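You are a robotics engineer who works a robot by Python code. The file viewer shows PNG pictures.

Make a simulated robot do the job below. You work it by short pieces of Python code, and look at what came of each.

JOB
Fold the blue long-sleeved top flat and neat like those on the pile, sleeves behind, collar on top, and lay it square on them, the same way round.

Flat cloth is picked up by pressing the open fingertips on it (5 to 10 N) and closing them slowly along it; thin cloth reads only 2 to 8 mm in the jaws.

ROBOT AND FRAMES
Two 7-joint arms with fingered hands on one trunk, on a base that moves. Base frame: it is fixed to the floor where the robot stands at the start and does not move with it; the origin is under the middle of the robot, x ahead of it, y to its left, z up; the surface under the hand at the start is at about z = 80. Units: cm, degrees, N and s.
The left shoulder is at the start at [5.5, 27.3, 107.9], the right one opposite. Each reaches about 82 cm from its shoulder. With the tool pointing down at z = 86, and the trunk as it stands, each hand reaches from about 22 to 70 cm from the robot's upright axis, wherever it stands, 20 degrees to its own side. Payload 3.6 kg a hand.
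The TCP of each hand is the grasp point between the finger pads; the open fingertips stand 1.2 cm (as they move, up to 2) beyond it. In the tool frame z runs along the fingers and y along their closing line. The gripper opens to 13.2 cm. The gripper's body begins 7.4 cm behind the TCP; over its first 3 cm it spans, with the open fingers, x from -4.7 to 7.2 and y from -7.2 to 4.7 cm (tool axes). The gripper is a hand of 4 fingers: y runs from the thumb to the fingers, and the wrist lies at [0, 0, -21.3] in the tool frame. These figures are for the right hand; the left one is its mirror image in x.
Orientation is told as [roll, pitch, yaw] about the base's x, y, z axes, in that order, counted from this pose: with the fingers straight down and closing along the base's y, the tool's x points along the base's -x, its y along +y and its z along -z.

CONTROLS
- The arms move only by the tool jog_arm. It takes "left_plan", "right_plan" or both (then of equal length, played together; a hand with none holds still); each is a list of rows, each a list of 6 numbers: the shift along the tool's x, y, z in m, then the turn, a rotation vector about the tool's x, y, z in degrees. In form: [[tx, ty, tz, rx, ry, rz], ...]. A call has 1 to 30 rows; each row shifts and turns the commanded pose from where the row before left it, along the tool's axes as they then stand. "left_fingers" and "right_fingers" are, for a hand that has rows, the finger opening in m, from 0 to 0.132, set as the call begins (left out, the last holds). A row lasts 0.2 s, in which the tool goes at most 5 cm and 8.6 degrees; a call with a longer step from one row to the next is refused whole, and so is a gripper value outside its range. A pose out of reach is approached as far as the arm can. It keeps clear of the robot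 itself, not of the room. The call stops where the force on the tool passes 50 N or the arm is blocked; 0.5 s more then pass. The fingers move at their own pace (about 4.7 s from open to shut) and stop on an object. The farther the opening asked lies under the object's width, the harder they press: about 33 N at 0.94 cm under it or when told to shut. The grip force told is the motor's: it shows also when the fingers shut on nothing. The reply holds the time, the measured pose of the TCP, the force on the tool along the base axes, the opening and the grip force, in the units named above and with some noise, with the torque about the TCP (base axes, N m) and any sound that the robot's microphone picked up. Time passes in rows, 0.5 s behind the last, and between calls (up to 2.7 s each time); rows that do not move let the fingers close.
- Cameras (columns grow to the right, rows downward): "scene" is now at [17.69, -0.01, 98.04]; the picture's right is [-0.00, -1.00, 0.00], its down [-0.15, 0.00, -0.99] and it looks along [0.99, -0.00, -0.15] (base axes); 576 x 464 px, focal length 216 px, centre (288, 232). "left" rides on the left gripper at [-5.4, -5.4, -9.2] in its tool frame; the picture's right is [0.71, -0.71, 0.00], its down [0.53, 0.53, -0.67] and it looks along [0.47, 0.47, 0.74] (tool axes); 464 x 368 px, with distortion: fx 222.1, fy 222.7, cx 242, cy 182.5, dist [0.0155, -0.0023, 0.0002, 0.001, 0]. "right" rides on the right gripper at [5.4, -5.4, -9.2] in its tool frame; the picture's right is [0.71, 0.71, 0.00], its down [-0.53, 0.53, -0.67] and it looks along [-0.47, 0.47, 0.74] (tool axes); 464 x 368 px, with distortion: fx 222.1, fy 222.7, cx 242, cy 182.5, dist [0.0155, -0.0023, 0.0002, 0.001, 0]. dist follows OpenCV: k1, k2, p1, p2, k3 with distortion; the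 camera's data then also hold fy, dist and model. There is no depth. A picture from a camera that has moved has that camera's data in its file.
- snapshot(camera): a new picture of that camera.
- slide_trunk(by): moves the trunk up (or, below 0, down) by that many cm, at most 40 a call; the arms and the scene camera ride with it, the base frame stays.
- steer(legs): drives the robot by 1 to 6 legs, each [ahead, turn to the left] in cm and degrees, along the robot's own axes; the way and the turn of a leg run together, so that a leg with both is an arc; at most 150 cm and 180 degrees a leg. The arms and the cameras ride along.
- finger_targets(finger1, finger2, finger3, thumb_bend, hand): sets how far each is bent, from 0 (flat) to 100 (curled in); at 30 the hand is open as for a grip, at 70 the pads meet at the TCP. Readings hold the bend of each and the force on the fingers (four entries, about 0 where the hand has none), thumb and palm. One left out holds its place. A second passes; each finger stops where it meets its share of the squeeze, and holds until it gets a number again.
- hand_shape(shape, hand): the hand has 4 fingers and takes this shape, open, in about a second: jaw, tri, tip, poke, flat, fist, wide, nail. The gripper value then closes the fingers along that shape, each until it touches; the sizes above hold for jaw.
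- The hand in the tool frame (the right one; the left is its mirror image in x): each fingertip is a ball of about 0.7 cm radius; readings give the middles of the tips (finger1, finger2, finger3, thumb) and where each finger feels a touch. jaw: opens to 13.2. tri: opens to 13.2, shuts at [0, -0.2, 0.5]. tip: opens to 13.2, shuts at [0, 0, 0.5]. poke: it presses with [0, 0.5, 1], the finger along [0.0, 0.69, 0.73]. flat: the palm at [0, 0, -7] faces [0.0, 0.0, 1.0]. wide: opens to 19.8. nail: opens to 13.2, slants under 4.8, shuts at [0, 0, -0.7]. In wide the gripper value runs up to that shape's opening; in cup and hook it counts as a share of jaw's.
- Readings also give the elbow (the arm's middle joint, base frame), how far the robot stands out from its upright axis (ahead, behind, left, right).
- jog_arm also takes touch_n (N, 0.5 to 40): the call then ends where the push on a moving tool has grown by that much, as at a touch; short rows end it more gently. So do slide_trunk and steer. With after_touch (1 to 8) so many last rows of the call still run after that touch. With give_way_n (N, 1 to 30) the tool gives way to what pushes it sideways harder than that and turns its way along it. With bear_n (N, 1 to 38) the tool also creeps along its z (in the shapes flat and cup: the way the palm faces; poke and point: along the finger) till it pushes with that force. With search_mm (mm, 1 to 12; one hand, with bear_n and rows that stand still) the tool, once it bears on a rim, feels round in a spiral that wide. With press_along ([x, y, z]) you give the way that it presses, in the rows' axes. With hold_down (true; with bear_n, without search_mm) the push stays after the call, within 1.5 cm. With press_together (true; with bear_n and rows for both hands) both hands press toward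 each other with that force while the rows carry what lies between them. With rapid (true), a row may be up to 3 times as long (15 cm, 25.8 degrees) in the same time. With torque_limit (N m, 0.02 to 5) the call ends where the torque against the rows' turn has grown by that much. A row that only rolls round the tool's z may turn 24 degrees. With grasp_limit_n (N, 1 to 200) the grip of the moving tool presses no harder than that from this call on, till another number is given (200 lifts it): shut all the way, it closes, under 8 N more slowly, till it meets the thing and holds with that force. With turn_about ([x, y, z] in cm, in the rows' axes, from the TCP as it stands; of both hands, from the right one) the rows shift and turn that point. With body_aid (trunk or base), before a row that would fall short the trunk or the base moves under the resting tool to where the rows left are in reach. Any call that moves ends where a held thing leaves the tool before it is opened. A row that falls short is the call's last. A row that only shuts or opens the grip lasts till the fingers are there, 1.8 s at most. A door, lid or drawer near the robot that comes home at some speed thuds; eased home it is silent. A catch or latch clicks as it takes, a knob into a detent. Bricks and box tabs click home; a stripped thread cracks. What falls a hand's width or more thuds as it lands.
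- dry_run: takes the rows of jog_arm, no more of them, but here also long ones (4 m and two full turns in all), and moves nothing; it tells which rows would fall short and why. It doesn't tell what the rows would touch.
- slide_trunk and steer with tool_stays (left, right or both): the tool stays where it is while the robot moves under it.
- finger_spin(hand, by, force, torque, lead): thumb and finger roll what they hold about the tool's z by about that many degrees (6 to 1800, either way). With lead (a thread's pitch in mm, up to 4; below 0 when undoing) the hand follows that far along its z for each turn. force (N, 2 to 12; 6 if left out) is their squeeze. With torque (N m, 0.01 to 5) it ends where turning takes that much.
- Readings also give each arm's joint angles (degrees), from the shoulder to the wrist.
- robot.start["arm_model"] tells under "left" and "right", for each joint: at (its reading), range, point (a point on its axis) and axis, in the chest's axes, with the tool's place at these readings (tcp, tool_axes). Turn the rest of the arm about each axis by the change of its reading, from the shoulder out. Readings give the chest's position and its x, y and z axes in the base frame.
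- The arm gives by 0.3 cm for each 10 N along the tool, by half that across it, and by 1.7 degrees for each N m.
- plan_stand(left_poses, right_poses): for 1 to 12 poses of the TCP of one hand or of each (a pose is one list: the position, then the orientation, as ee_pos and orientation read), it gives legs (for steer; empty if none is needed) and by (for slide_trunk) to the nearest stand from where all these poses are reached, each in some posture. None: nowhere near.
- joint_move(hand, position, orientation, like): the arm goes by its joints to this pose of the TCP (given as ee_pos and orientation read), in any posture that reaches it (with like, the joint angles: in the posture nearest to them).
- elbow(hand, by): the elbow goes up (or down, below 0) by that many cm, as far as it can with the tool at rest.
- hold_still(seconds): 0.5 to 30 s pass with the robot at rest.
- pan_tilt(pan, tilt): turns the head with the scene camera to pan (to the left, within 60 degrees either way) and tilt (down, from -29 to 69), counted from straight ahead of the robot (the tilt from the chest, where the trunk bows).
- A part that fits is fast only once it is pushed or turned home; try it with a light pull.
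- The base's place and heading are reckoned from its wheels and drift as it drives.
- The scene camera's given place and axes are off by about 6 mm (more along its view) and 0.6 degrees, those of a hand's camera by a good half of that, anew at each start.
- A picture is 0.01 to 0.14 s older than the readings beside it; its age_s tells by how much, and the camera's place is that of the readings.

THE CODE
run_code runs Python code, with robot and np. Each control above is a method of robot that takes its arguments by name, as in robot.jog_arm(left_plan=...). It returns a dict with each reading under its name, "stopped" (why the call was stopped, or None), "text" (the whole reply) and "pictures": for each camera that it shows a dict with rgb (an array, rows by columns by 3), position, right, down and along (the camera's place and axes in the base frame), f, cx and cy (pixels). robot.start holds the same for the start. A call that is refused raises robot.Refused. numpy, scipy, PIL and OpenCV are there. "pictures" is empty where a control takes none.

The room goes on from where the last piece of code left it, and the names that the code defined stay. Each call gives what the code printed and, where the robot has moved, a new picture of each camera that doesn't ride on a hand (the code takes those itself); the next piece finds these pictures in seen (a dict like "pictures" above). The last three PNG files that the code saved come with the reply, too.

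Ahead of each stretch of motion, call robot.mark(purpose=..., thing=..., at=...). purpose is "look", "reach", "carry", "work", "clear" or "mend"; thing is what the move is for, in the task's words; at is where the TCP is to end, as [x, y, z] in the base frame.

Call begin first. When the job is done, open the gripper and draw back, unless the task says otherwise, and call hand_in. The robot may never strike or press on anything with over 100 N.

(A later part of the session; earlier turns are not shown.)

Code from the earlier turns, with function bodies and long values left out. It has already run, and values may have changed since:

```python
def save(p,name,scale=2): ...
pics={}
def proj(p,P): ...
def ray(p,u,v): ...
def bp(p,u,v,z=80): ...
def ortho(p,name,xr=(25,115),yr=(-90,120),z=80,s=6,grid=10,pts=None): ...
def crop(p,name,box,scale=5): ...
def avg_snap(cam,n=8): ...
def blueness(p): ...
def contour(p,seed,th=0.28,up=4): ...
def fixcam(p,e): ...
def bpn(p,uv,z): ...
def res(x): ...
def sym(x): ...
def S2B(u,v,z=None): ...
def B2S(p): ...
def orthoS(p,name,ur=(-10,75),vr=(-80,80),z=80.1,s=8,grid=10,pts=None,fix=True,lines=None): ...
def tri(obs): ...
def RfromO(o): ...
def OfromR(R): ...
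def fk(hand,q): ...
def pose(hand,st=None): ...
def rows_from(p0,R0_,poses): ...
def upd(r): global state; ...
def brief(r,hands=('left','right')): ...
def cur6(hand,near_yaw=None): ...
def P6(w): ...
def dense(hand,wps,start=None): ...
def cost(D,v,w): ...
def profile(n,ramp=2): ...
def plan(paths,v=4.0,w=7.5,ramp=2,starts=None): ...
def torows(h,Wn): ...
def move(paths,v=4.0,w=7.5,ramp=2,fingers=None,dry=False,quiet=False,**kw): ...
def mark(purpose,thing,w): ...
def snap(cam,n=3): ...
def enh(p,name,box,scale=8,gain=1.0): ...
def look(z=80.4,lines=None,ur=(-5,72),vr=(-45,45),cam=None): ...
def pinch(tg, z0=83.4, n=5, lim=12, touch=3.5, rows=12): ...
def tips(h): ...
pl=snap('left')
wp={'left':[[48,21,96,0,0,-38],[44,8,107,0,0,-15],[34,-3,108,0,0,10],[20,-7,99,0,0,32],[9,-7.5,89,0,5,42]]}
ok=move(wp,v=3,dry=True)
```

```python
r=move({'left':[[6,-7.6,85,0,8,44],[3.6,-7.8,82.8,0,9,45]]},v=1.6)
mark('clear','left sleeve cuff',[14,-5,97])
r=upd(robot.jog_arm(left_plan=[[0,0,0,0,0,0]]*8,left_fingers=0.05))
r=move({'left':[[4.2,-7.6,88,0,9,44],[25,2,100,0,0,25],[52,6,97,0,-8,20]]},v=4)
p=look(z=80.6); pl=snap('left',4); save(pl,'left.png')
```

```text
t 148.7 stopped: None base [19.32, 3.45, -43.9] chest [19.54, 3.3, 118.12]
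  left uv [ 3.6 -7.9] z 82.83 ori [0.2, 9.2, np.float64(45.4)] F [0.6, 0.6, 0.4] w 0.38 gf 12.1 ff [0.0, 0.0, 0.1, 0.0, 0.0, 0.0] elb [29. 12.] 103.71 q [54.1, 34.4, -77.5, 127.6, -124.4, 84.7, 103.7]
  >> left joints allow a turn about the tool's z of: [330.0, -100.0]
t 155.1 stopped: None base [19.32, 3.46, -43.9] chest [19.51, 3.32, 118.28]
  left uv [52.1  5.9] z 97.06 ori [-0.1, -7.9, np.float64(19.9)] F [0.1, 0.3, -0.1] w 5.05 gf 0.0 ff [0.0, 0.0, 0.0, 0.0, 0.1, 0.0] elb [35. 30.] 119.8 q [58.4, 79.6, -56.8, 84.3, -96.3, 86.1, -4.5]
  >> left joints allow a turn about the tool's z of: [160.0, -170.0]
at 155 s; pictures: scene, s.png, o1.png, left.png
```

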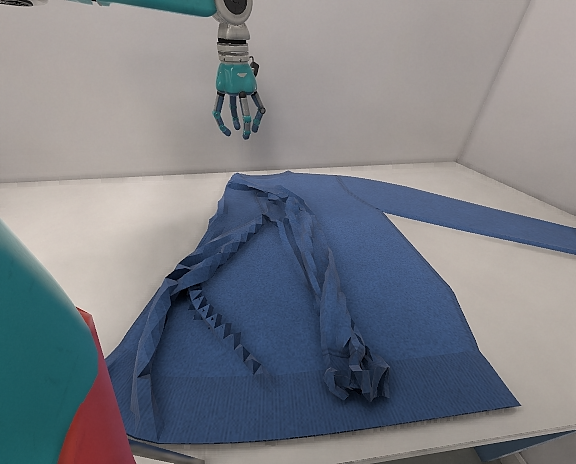

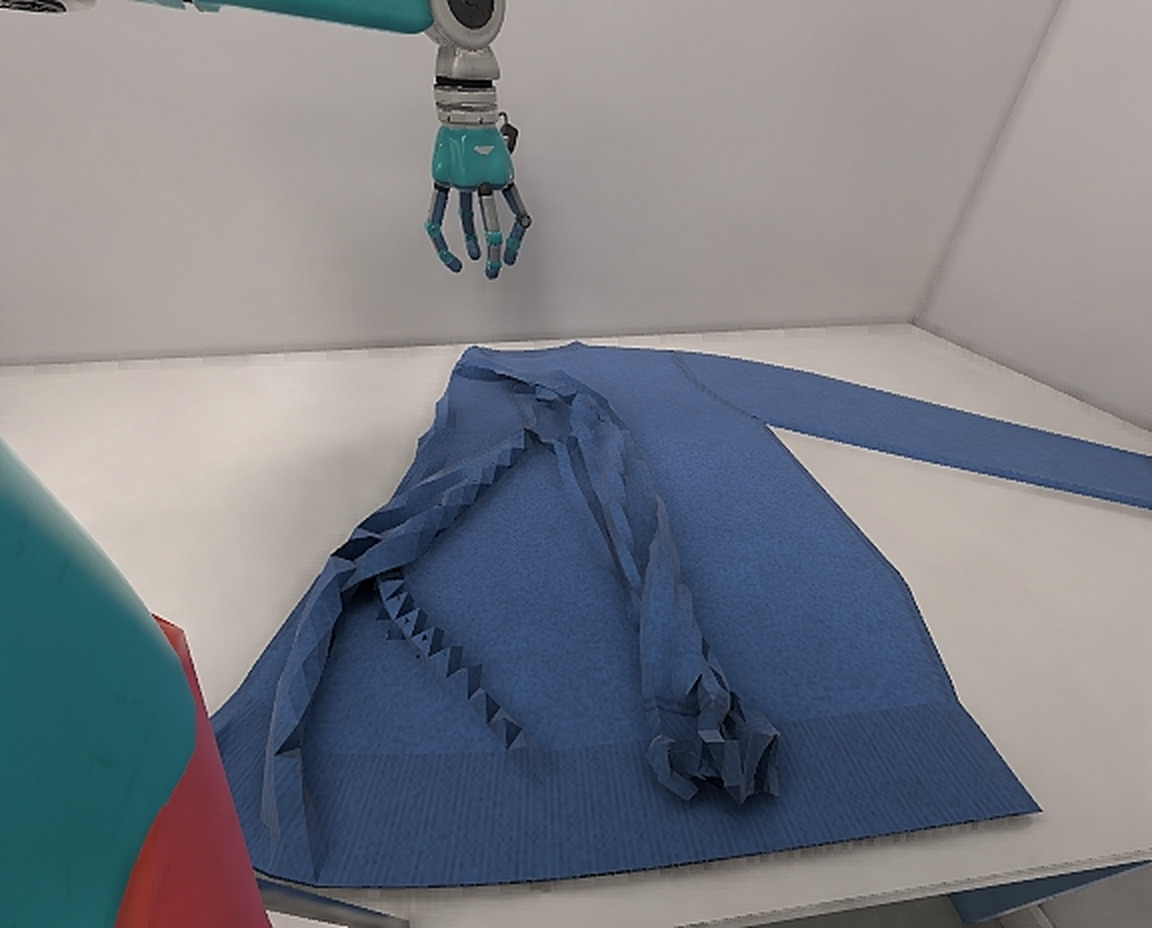

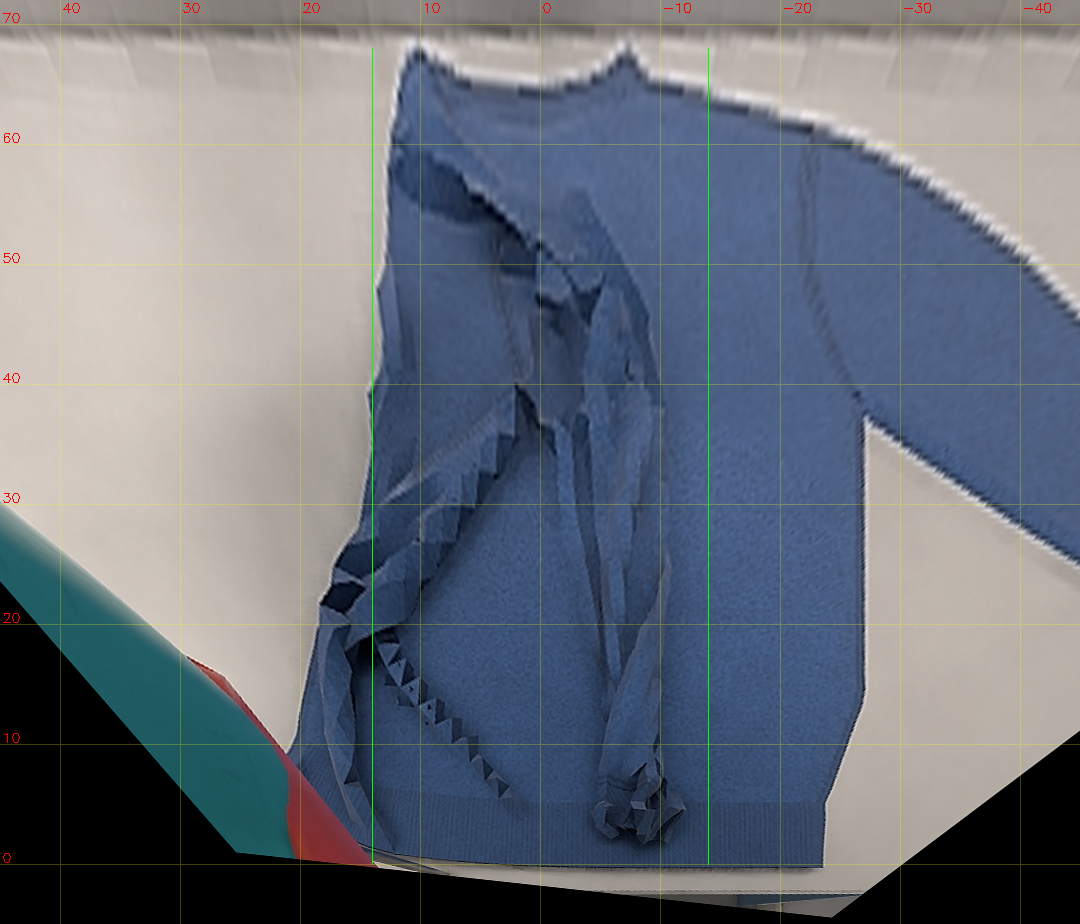

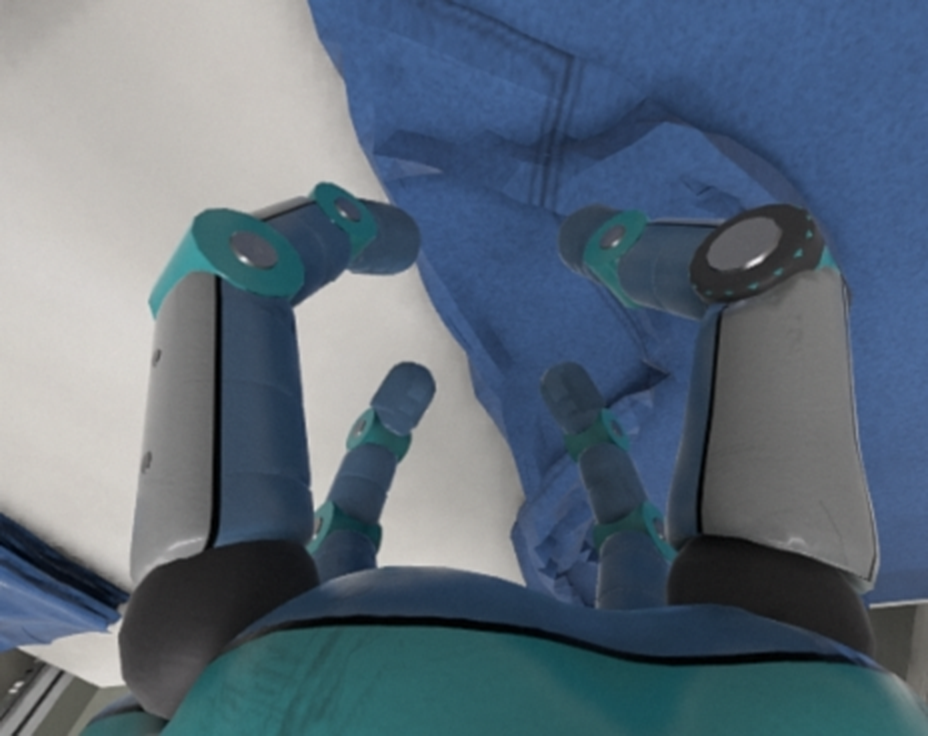

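```python
pl=snap('left',8); ps=snap('scene',10); pics['F']=ps; pics['Fl']=pl
orthoS(pl,'o2.png',ur=(38,66),vr=(-14,20),s=30,z=81,grid=5)
enh(ps,'c1.png',(205,165,325,235),10)
enh(pl,'c2.png',(150,0,420,140),4)
```

```text
at 155 s; pictures: o2.png, c1.png, c2.png
```

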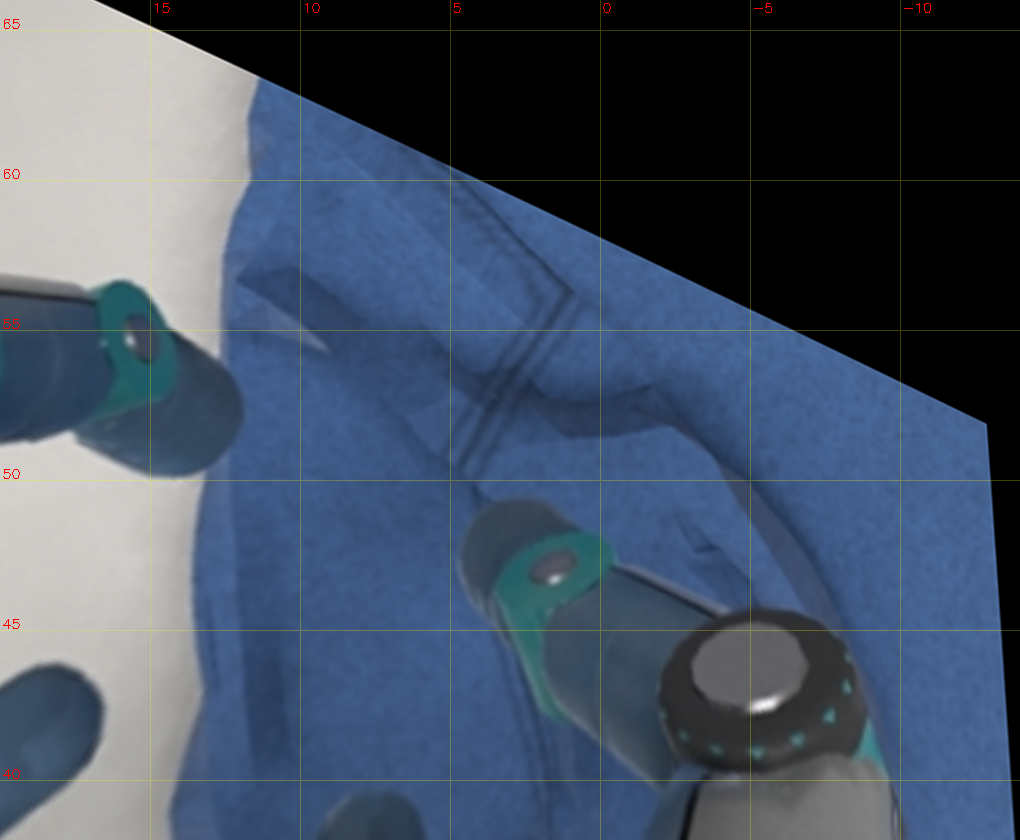

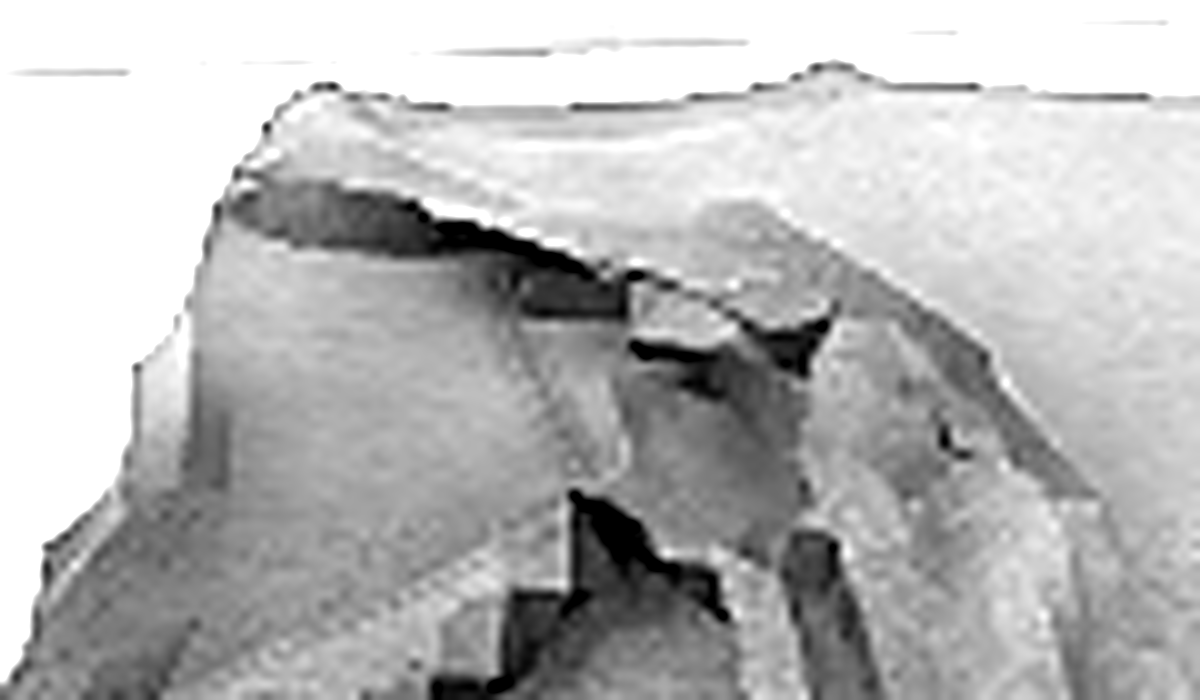

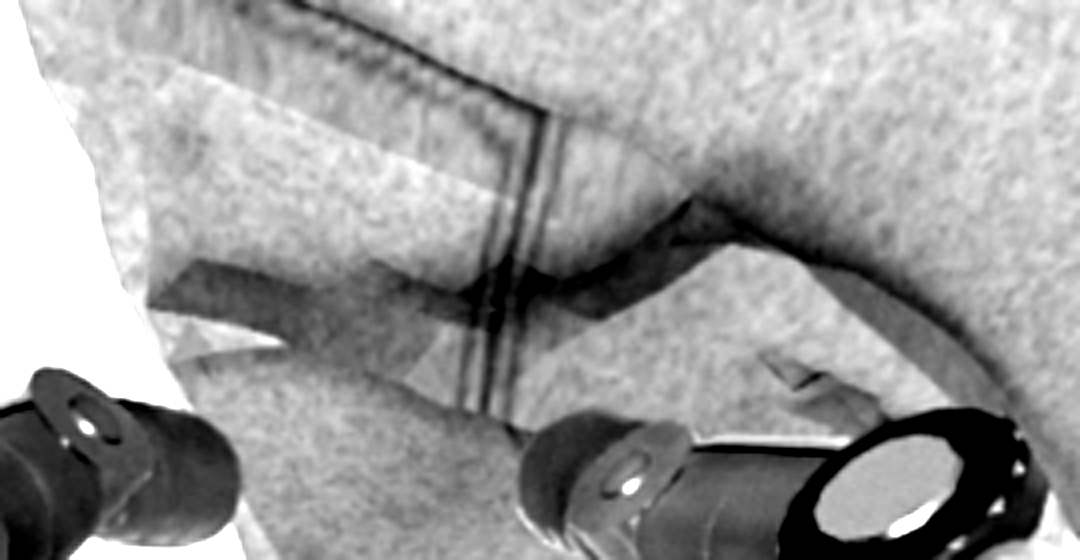

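```python
mark('reach','left hem corner of the top',[3,21,88])
r=upd(robot.steer(legs=[[0,96]])); brief(r); print(B2S(r['chest position']))
r=upd(robot.pan_tilt(pan=-42,tilt=40))
p=look(z=80.3); pics['G']=p; save(snap('right'),'right.png')
```

```text
t 160.3 stopped: None base [24.91, -0.29, 50.2] chest [25.13, -0.25, 118.26]
  left uv [-18.3  73.4] z 97.18 ori [-0.2, -8.0, np.float64(113.8)] F [-0.2, -0.2, -0.2] w 5.05 gf 0.0 ff [0.0, 0.0, 0.0, 0.0, 0.0, 0.0] elb [-41.  54.] 119.81 q [58.3, 79.6, -56.7, 84.3, -96.3, 86.0, -4.7]
  right uv [27.2 16.8] z 125.5 ori [0.2, -0.2, np.float64(46.0)] F [-0.5, -0.4, 0.5] w 13.2 gf 0.1 ff [0.1, 0.1, 0.1, 0.1, 0.0, 0.0] elb [ 34. -10.] 138.42 q [119.0, 63.3, -76.4, 97.5, -55.0, 103.8, 154.8]
[-13.69929848   2.37126587]
at 162 s; pictures: scene, s.png, o1.png, right.png
```

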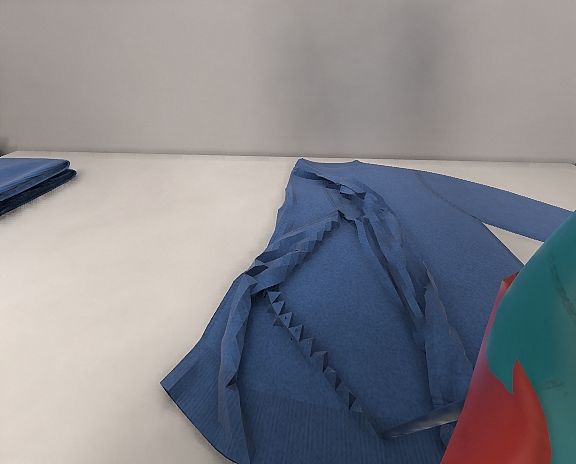

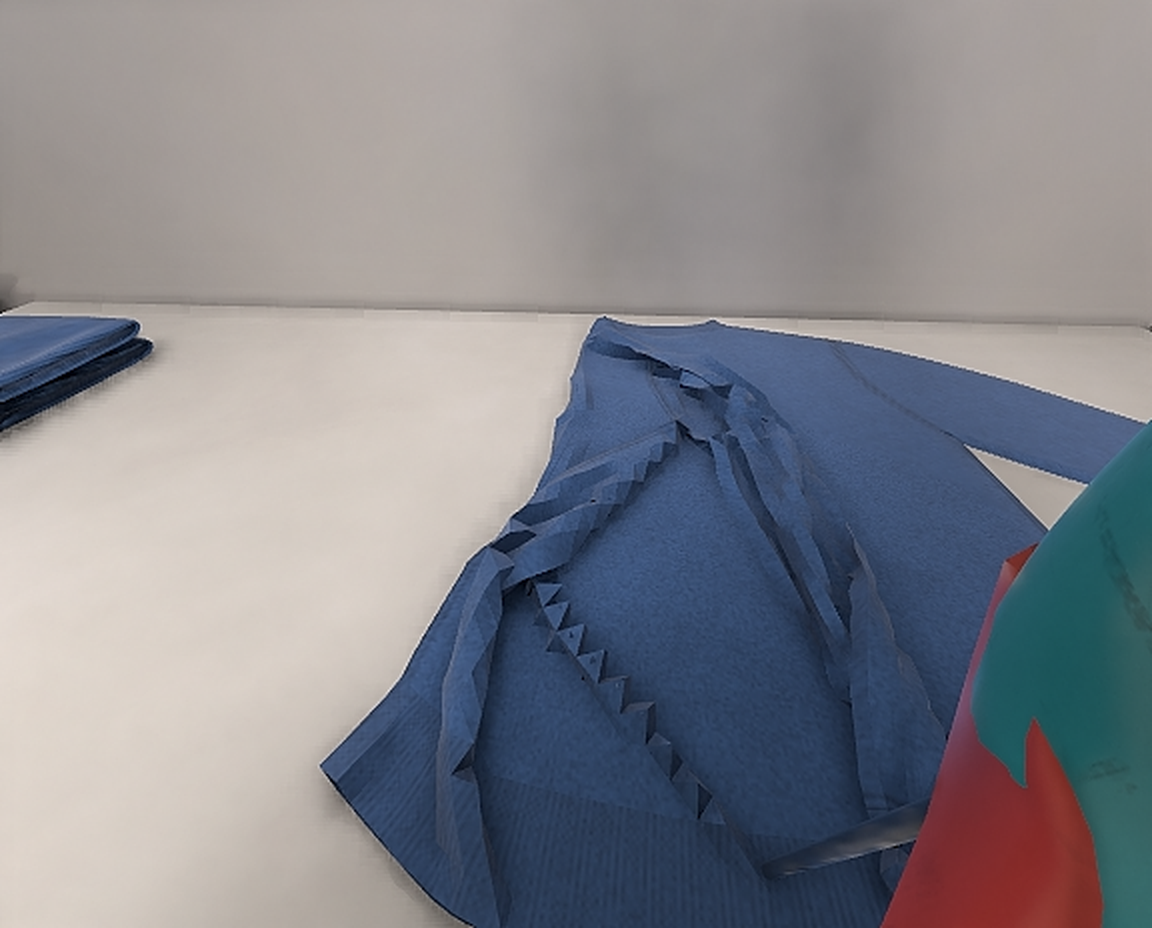

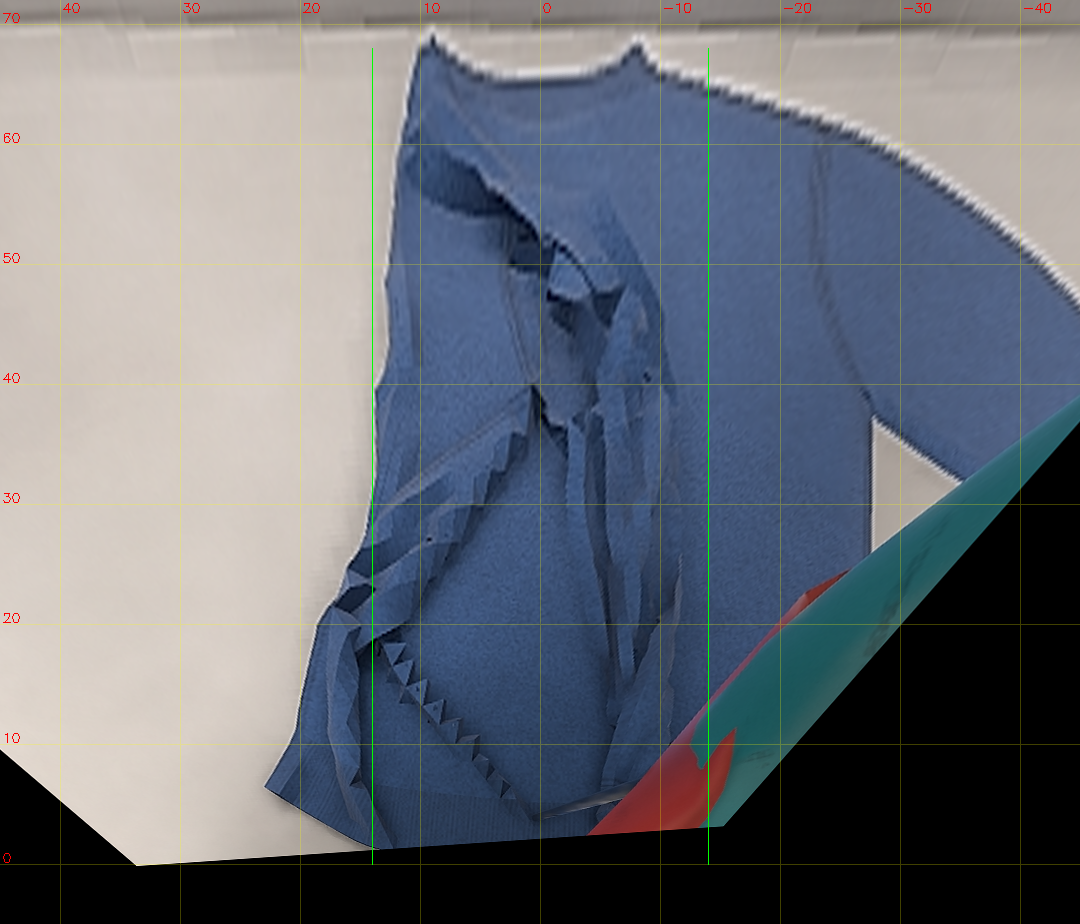

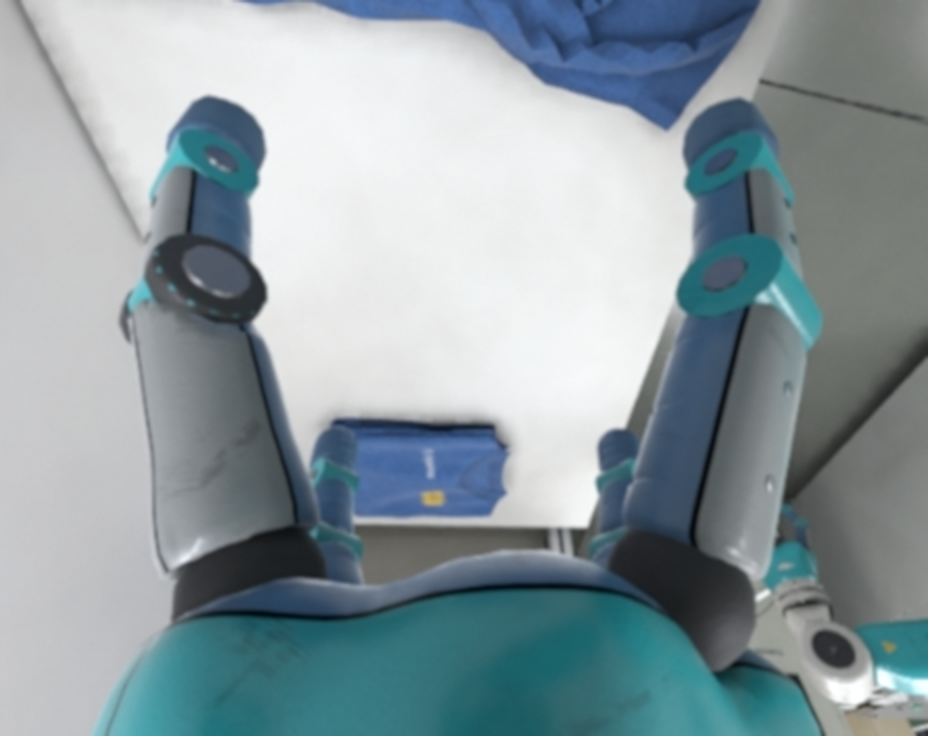

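```python
r=upd(robot.steer(legs=[[-11,0]])); brief(r); print(B2S(r['chest position']))
p=look(z=80.2); pics['G']=p
wp={'right':[[14,16,108,0,0,90],[7,21,87,0,0,120]]}
move(wp,dry=True)
move({'right':wp['right']+[[7,21,81,0,0,120],[3,19,88,0,0,120],[1,12,91,0,-5,120],[0.5,5,83,0,-12,120]]},dry=True)
```

```text
t 164.0 stopped: None base [17.73, -8.47, 50.5] chest [18.13, -8.09, 118.28]
  left uv [-26.1  66. ] z 97.0 ori [-0.1, -7.9, np.float64(113.8)] F [-0.7, 0.2, 0.0] w 5.05 gf 0.0 ff [0.0, 0.0, 0.1, 0.1, 0.0, 0.0] elb [-49.  47.] 119.79 q [58.3, 79.5, -56.7, 84.2, -96.3, 86.0, -5.0]
  right uv [19.6  9.7] z 125.51 ori [0.0, -0.3, np.float64(46.0)] F [-0.5, -0.2, 0.6] w 13.2 gf 0.0 ff [0.0, 0.0, 0.0, 0.0, 0.1, 0.0] elb [ 27. -17.] 138.4 q [119.0, 63.3, -76.5, 97.5, -55.1, 103.8, 155.0]
[-21.20939488  -4.98156026]
14 rows: every row is in reach
23 rows: every row is in reach
at 164 s; pictures: scene, s.png, o1.png
```

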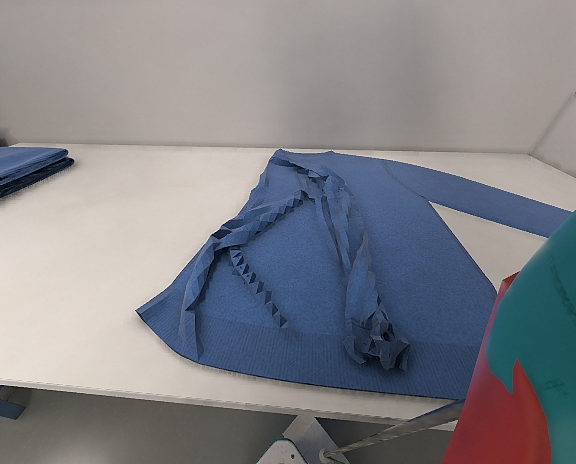

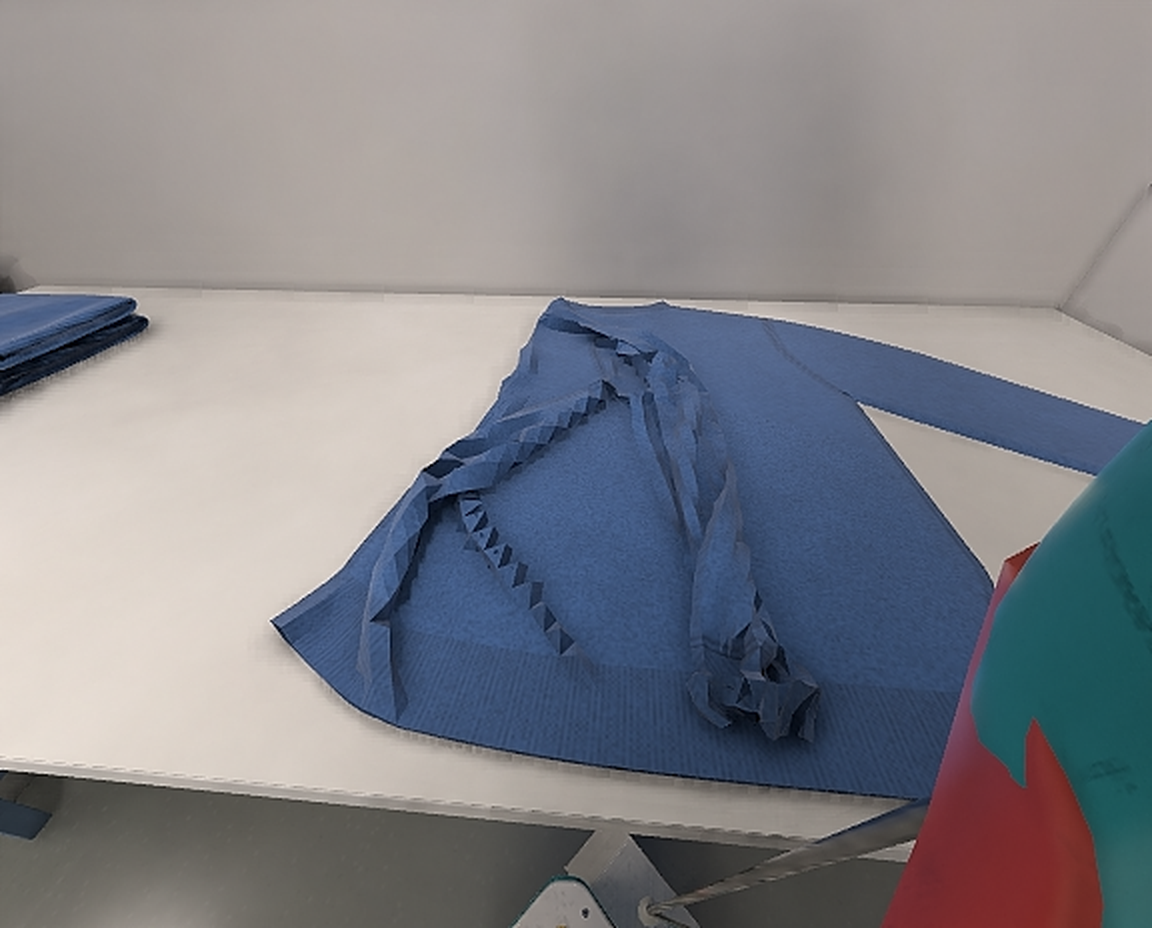

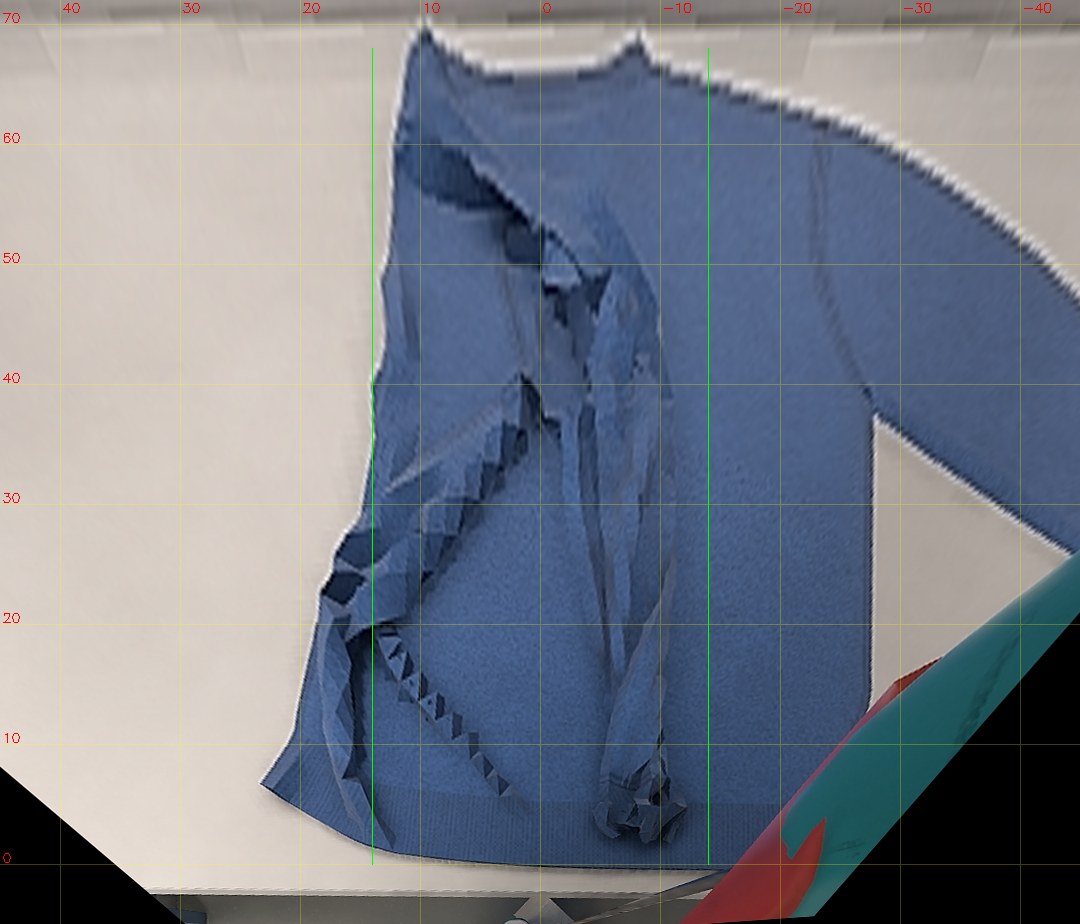

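```python
def W6(u,v,z,yaw,du=0,dv=0):
    # du,dv: lean of the fingers' direction toward +u,+v in degrees
    d=np.array([np.tan(np.radians(du)),np.tan(np.radians(dv)),-1.]); d/=np.linalg.norm(d)
    c,s=np.cos(np.radians(yaw)),np.sin(np.radians(yaw)); a=c*d[0]+s*d[1]; b=-s*d[0]+c*d[1]
    return [u,v,z,np.degrees(np.arcsin(b)),np.degrees(np.arctan2(-a,-d[2])),yaw]
mark('reach','left hem corner of the top',[6.6,21.4,81])
wp={'right':[W6(13,17,106,95),W6(6.8,21.2,85.5,135)]}
fl=[W6(6.6,21.4,81.3,135),W6(5.8,20,85,135),W6(4,14,88.8,135,-3,8),W6(2.4,8.6,87,135,-8,16),W6(1.8,6.2,83,135,-10,22)]
if move({'right':wp['right']+fl},dry=True):
    r=move(wp,v=3.4,w=6.5,fingers={'right':4.6})
    pl=snap('right'); orthoS(pl,'o2.png',ur=(-6,20),vr=(6,36),s=28,z=80.3,grid=5,pts=tips('right')); save(pl,'right.png')
```

```text
22 rows: every row is in reach
t 168.4 stopped: None base [17.74, -8.46, 50.5] chest [18.08, -8.13, 118.23]
  right uv [ 6.7 21.1] z 85.68 ori [-0.1, -0.2, np.float64(135.1)] F [-0.7, -0.3, 0.4] w 4.65 gf 0.0 ff [0.1, 0.0, 0.0, 0.0, 0.0, 0.0] elb [24.  0.] 117.2 q [85.4, 24.3, -92.6, 96.3, -96.0, 69.9, 91.5]
  >> right joints allow a turn about the tool's z of: [80.0, -260.0]
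at 168 s; pictures: scene, o2.png, right.png
```

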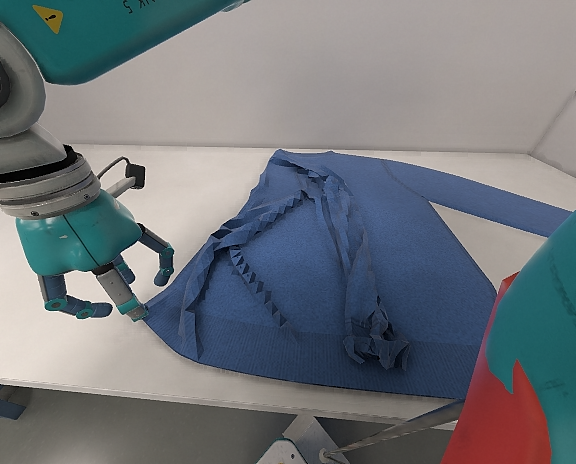

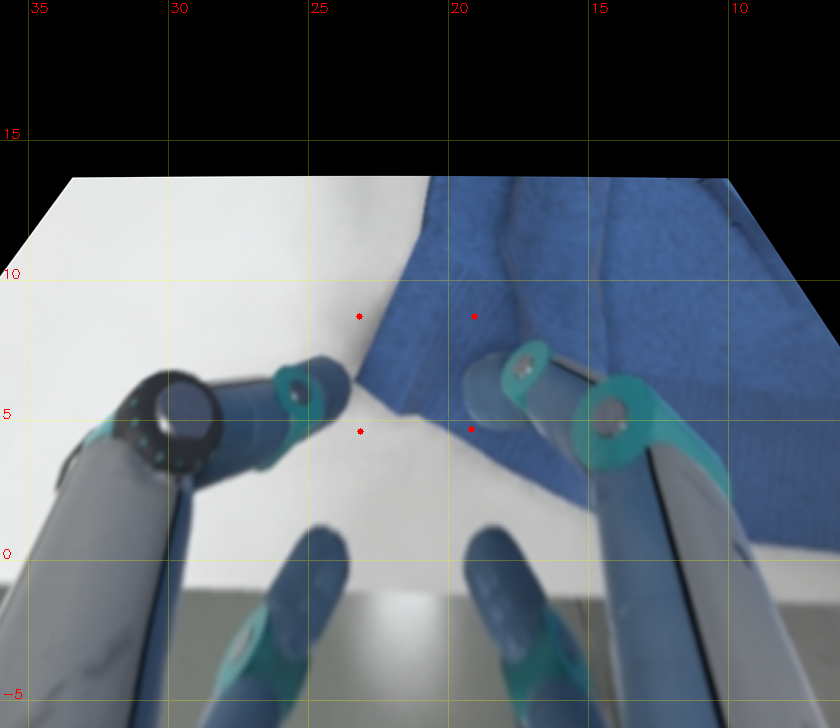

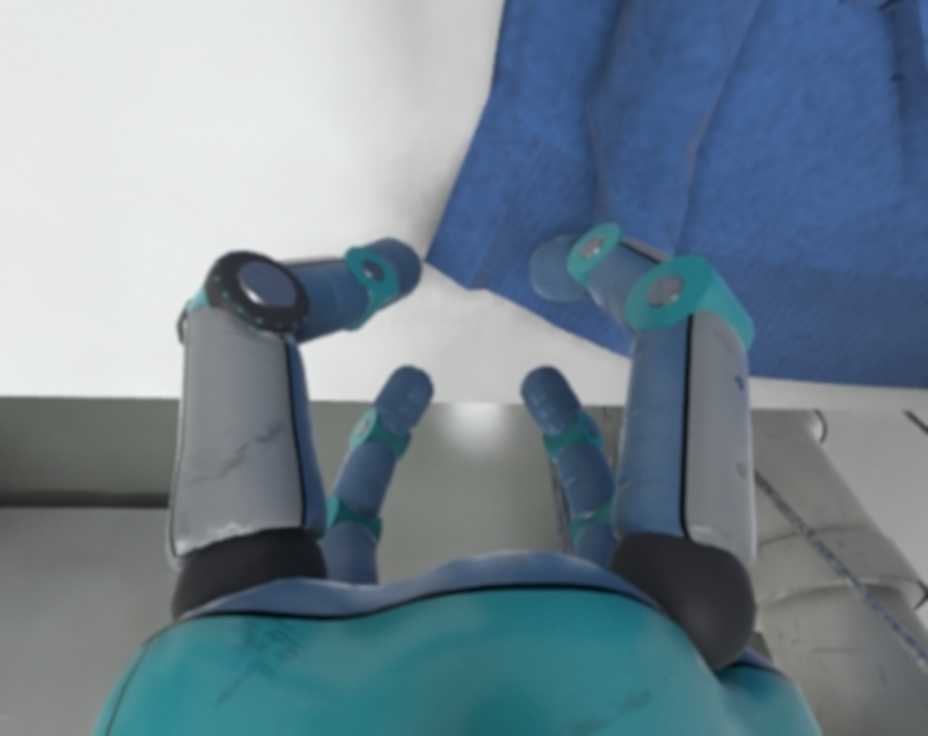

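```python
r=pinch({'right':[7.1,21.0,135]},z0=82.4,n=6)
save(snap('right'),'c1.png')
mark('work','fold the left hem corner in',[1.8,6.2,83])
r=move({'right':[W6(6,20,84.6,135),W6(3.8,14.5,88.3,135,-3,8),W6(2.0,8.6,86.8,135,-8,16)]},v=1.6)
p=look(z=80.5)
```

```text
touch [('right', 81.69, [-0.3, 0.4, 3.4])] stopped in row 5 (right hand): the force on the tool changed by as much as was asked; the commanded pose now lies on the row's line, as far along as the tool got
t 175.6 stopped: None base [17.74, -8.46, 50.5] chest [18.06, -8.14, 118.34]
  right uv [ 7.1 21. ] z 81.59 ori [0.0, 0.2, np.float64(134.9)] F [0.2, 0.1, 5.8] w 0.33 gf 12.0 ff [0.1, 0.1, 2.2, 0.0, 0.0, 0.1] elb [24.  0.] 115.0 q [82.0, 22.0, -96.1, 92.3, -98.8, 66.6, 90.4]
  >> right joints allow a turn about the tool's z of: [80.0, -260.0]
[[0.83, 0.01, 0.32], [-0.06, 1.12, 0.26], [-0.67, -0.02, 0.59], [0.02, -0.54, 0.58]] [71.0, 69.0, 70.0, 70.0]
t 178.9 stopped: None base [17.74, -8.46, 50.5] chest [18.09, -8.14, 118.3]
  right uv [2.  8.6] z 86.57 ori [-5.5, -17.0, np.float64(135.1)] F [0.5, -0.3, 0.0] w 0.33 gf 11.6 ff [0.0, 0.1, 0.0, 0.0, 0.1, 0.0] elb [30. -9.] 115.41 q [76.3, 41.9, -96.6, 137.2, -129.2, 63.2, 121.5]
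  >> right joints allow a turn about the tool's z of: [100.0, -360.0]
at 179 s; pictures: scene, c1.png, s.png, o1.png
```

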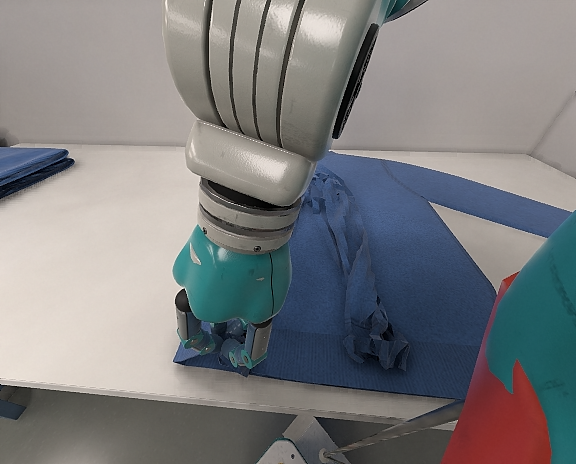

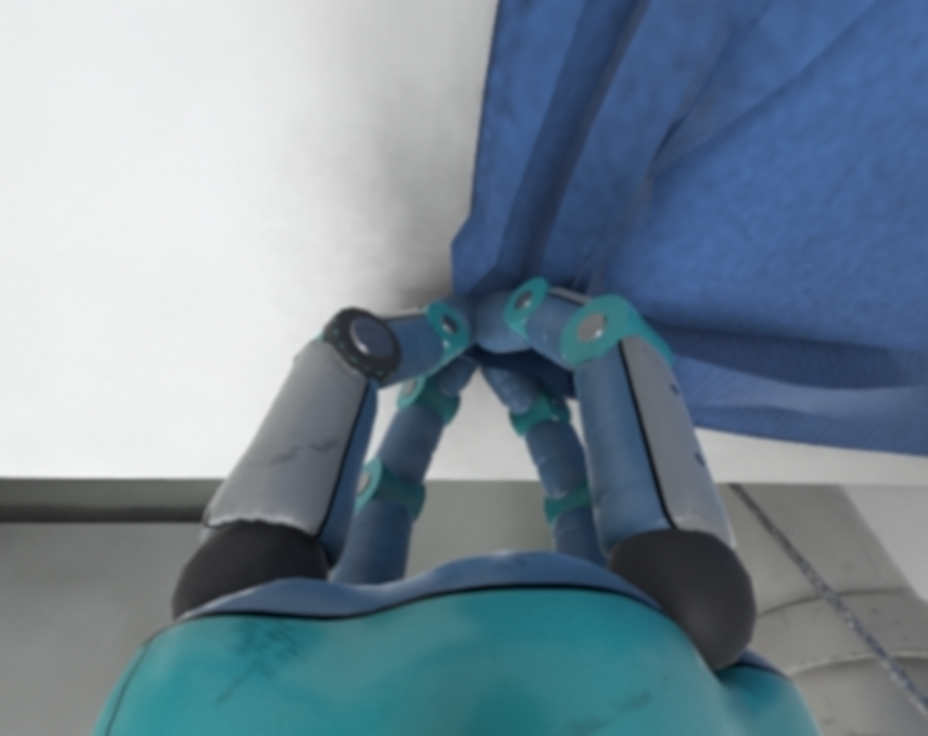

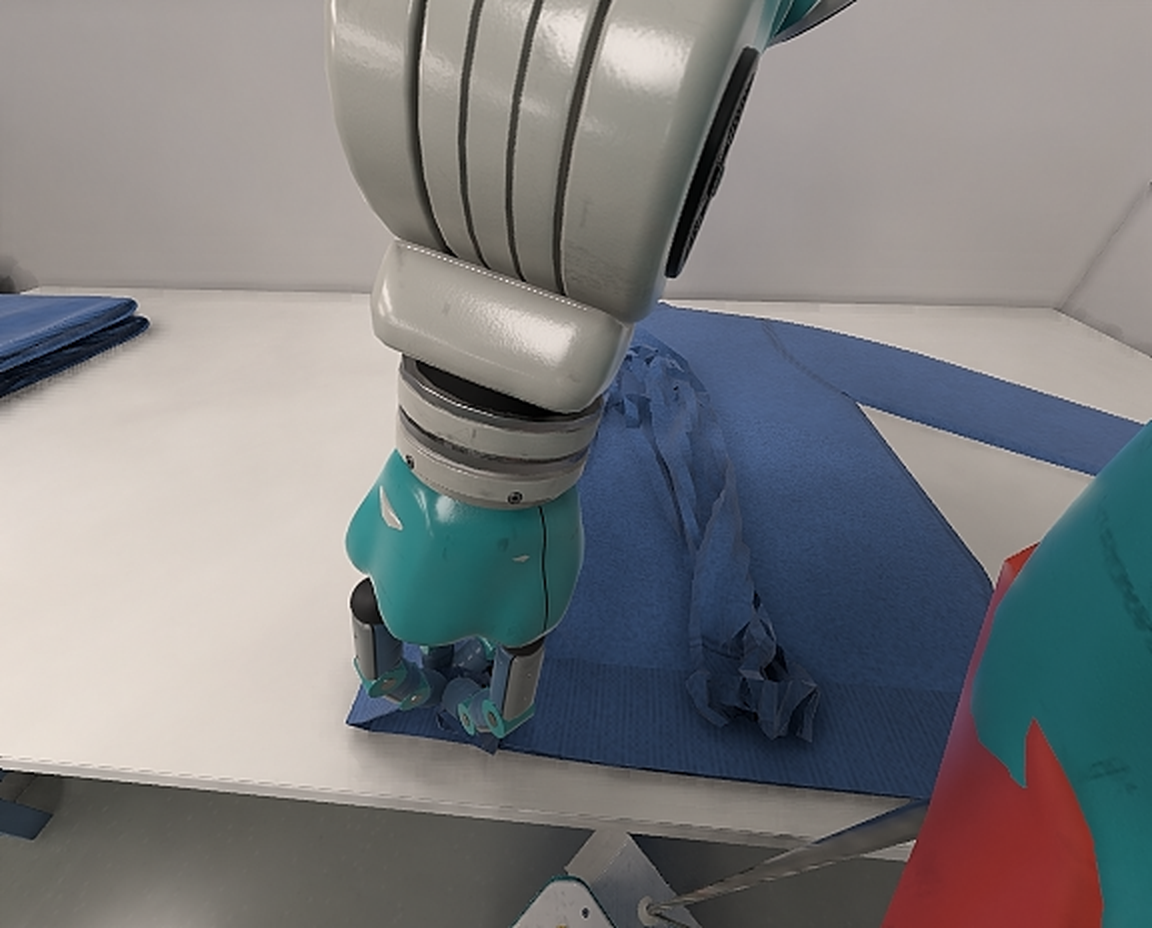

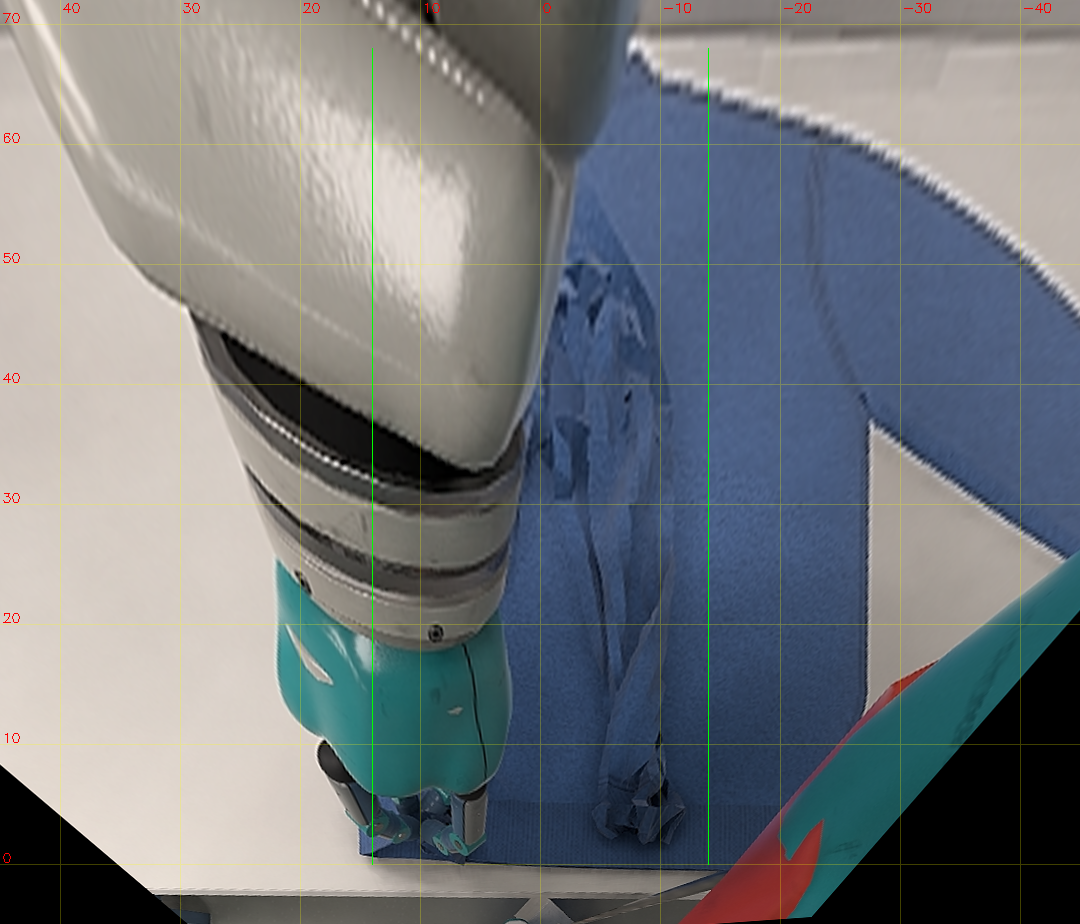

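```python
r=move({'right':[W6(1.5,6.3,84.6,135,-10,20),W6(1.3,5.2,83.0,135,-10,22)]},v=1.3,ramp=1)
p=snap('scene'); orthoS(p,'o2.png',ur=(-5,15),vr=(-10,25),s=28,z=80.5,grid=5,lines=[[(0,14),(68,14)]])
mark('clear','left hem corner',[6,2,92])
r=upd(robot.jog_arm(right_plan=[[0,0,0,0,0,0]]*6,right_fingers=0.04))
r=move({'right':[W6(2.6,3,88,135,-10,20),W6(14,-2,96,140,-5,10)]},v=3,quiet=True)
mark('reach','root of the right sleeve',[53.2,-37.2,81])
wp={'right':[W6(34,-20,99,160),W6(53,-37,87,188)]}
if move(wp,dry=True): r=move(wp,fingers={'right':5.0})
p=look(z=80.5)
```

```text
t 180.7 stopped: None base [17.74, -8.46, 50.5] chest [18.07, -8.12, 118.3]
  right uv [1.3 5.2] z 83.04 ori [-8.6, -22.4, np.float64(134.9)] F [0.6, 0.1, -0.2] w 0.33 gf 11.9 ff [0.0, 0.1, 0.0, 0.1, 0.0, 0.0] elb [ 31. -13.] 110.5 q [65.0, 45.4, -101.8, 141.6, -150.3, 63.3, 125.9]
  >> right joints allow a turn about the tool's z of: [120.0, -330.0]
20 rows: right hand would fall short: row 1, 2, 3, 4, 5, 6, 7, 8, 9, 10, 11, 12, 13 (row 1: joint 4, 6 at its end (1 is at the shoulder); short by 1.2 cm and 1.0 degrees; another posture of the arm reaches the last pose; with body_aid the robot looks for a place from which the rows are in reach)
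right fingertips at the last pose, as now bent (base frame): [[96.9, -34.5, 86.6], [94.8, -37.7, 86.6], [91.6, -35.6, 86.7], [93.7, -32.4, 86.7]]
at 186 s; pictures: scene, o2.png, s.png, o1.png
```

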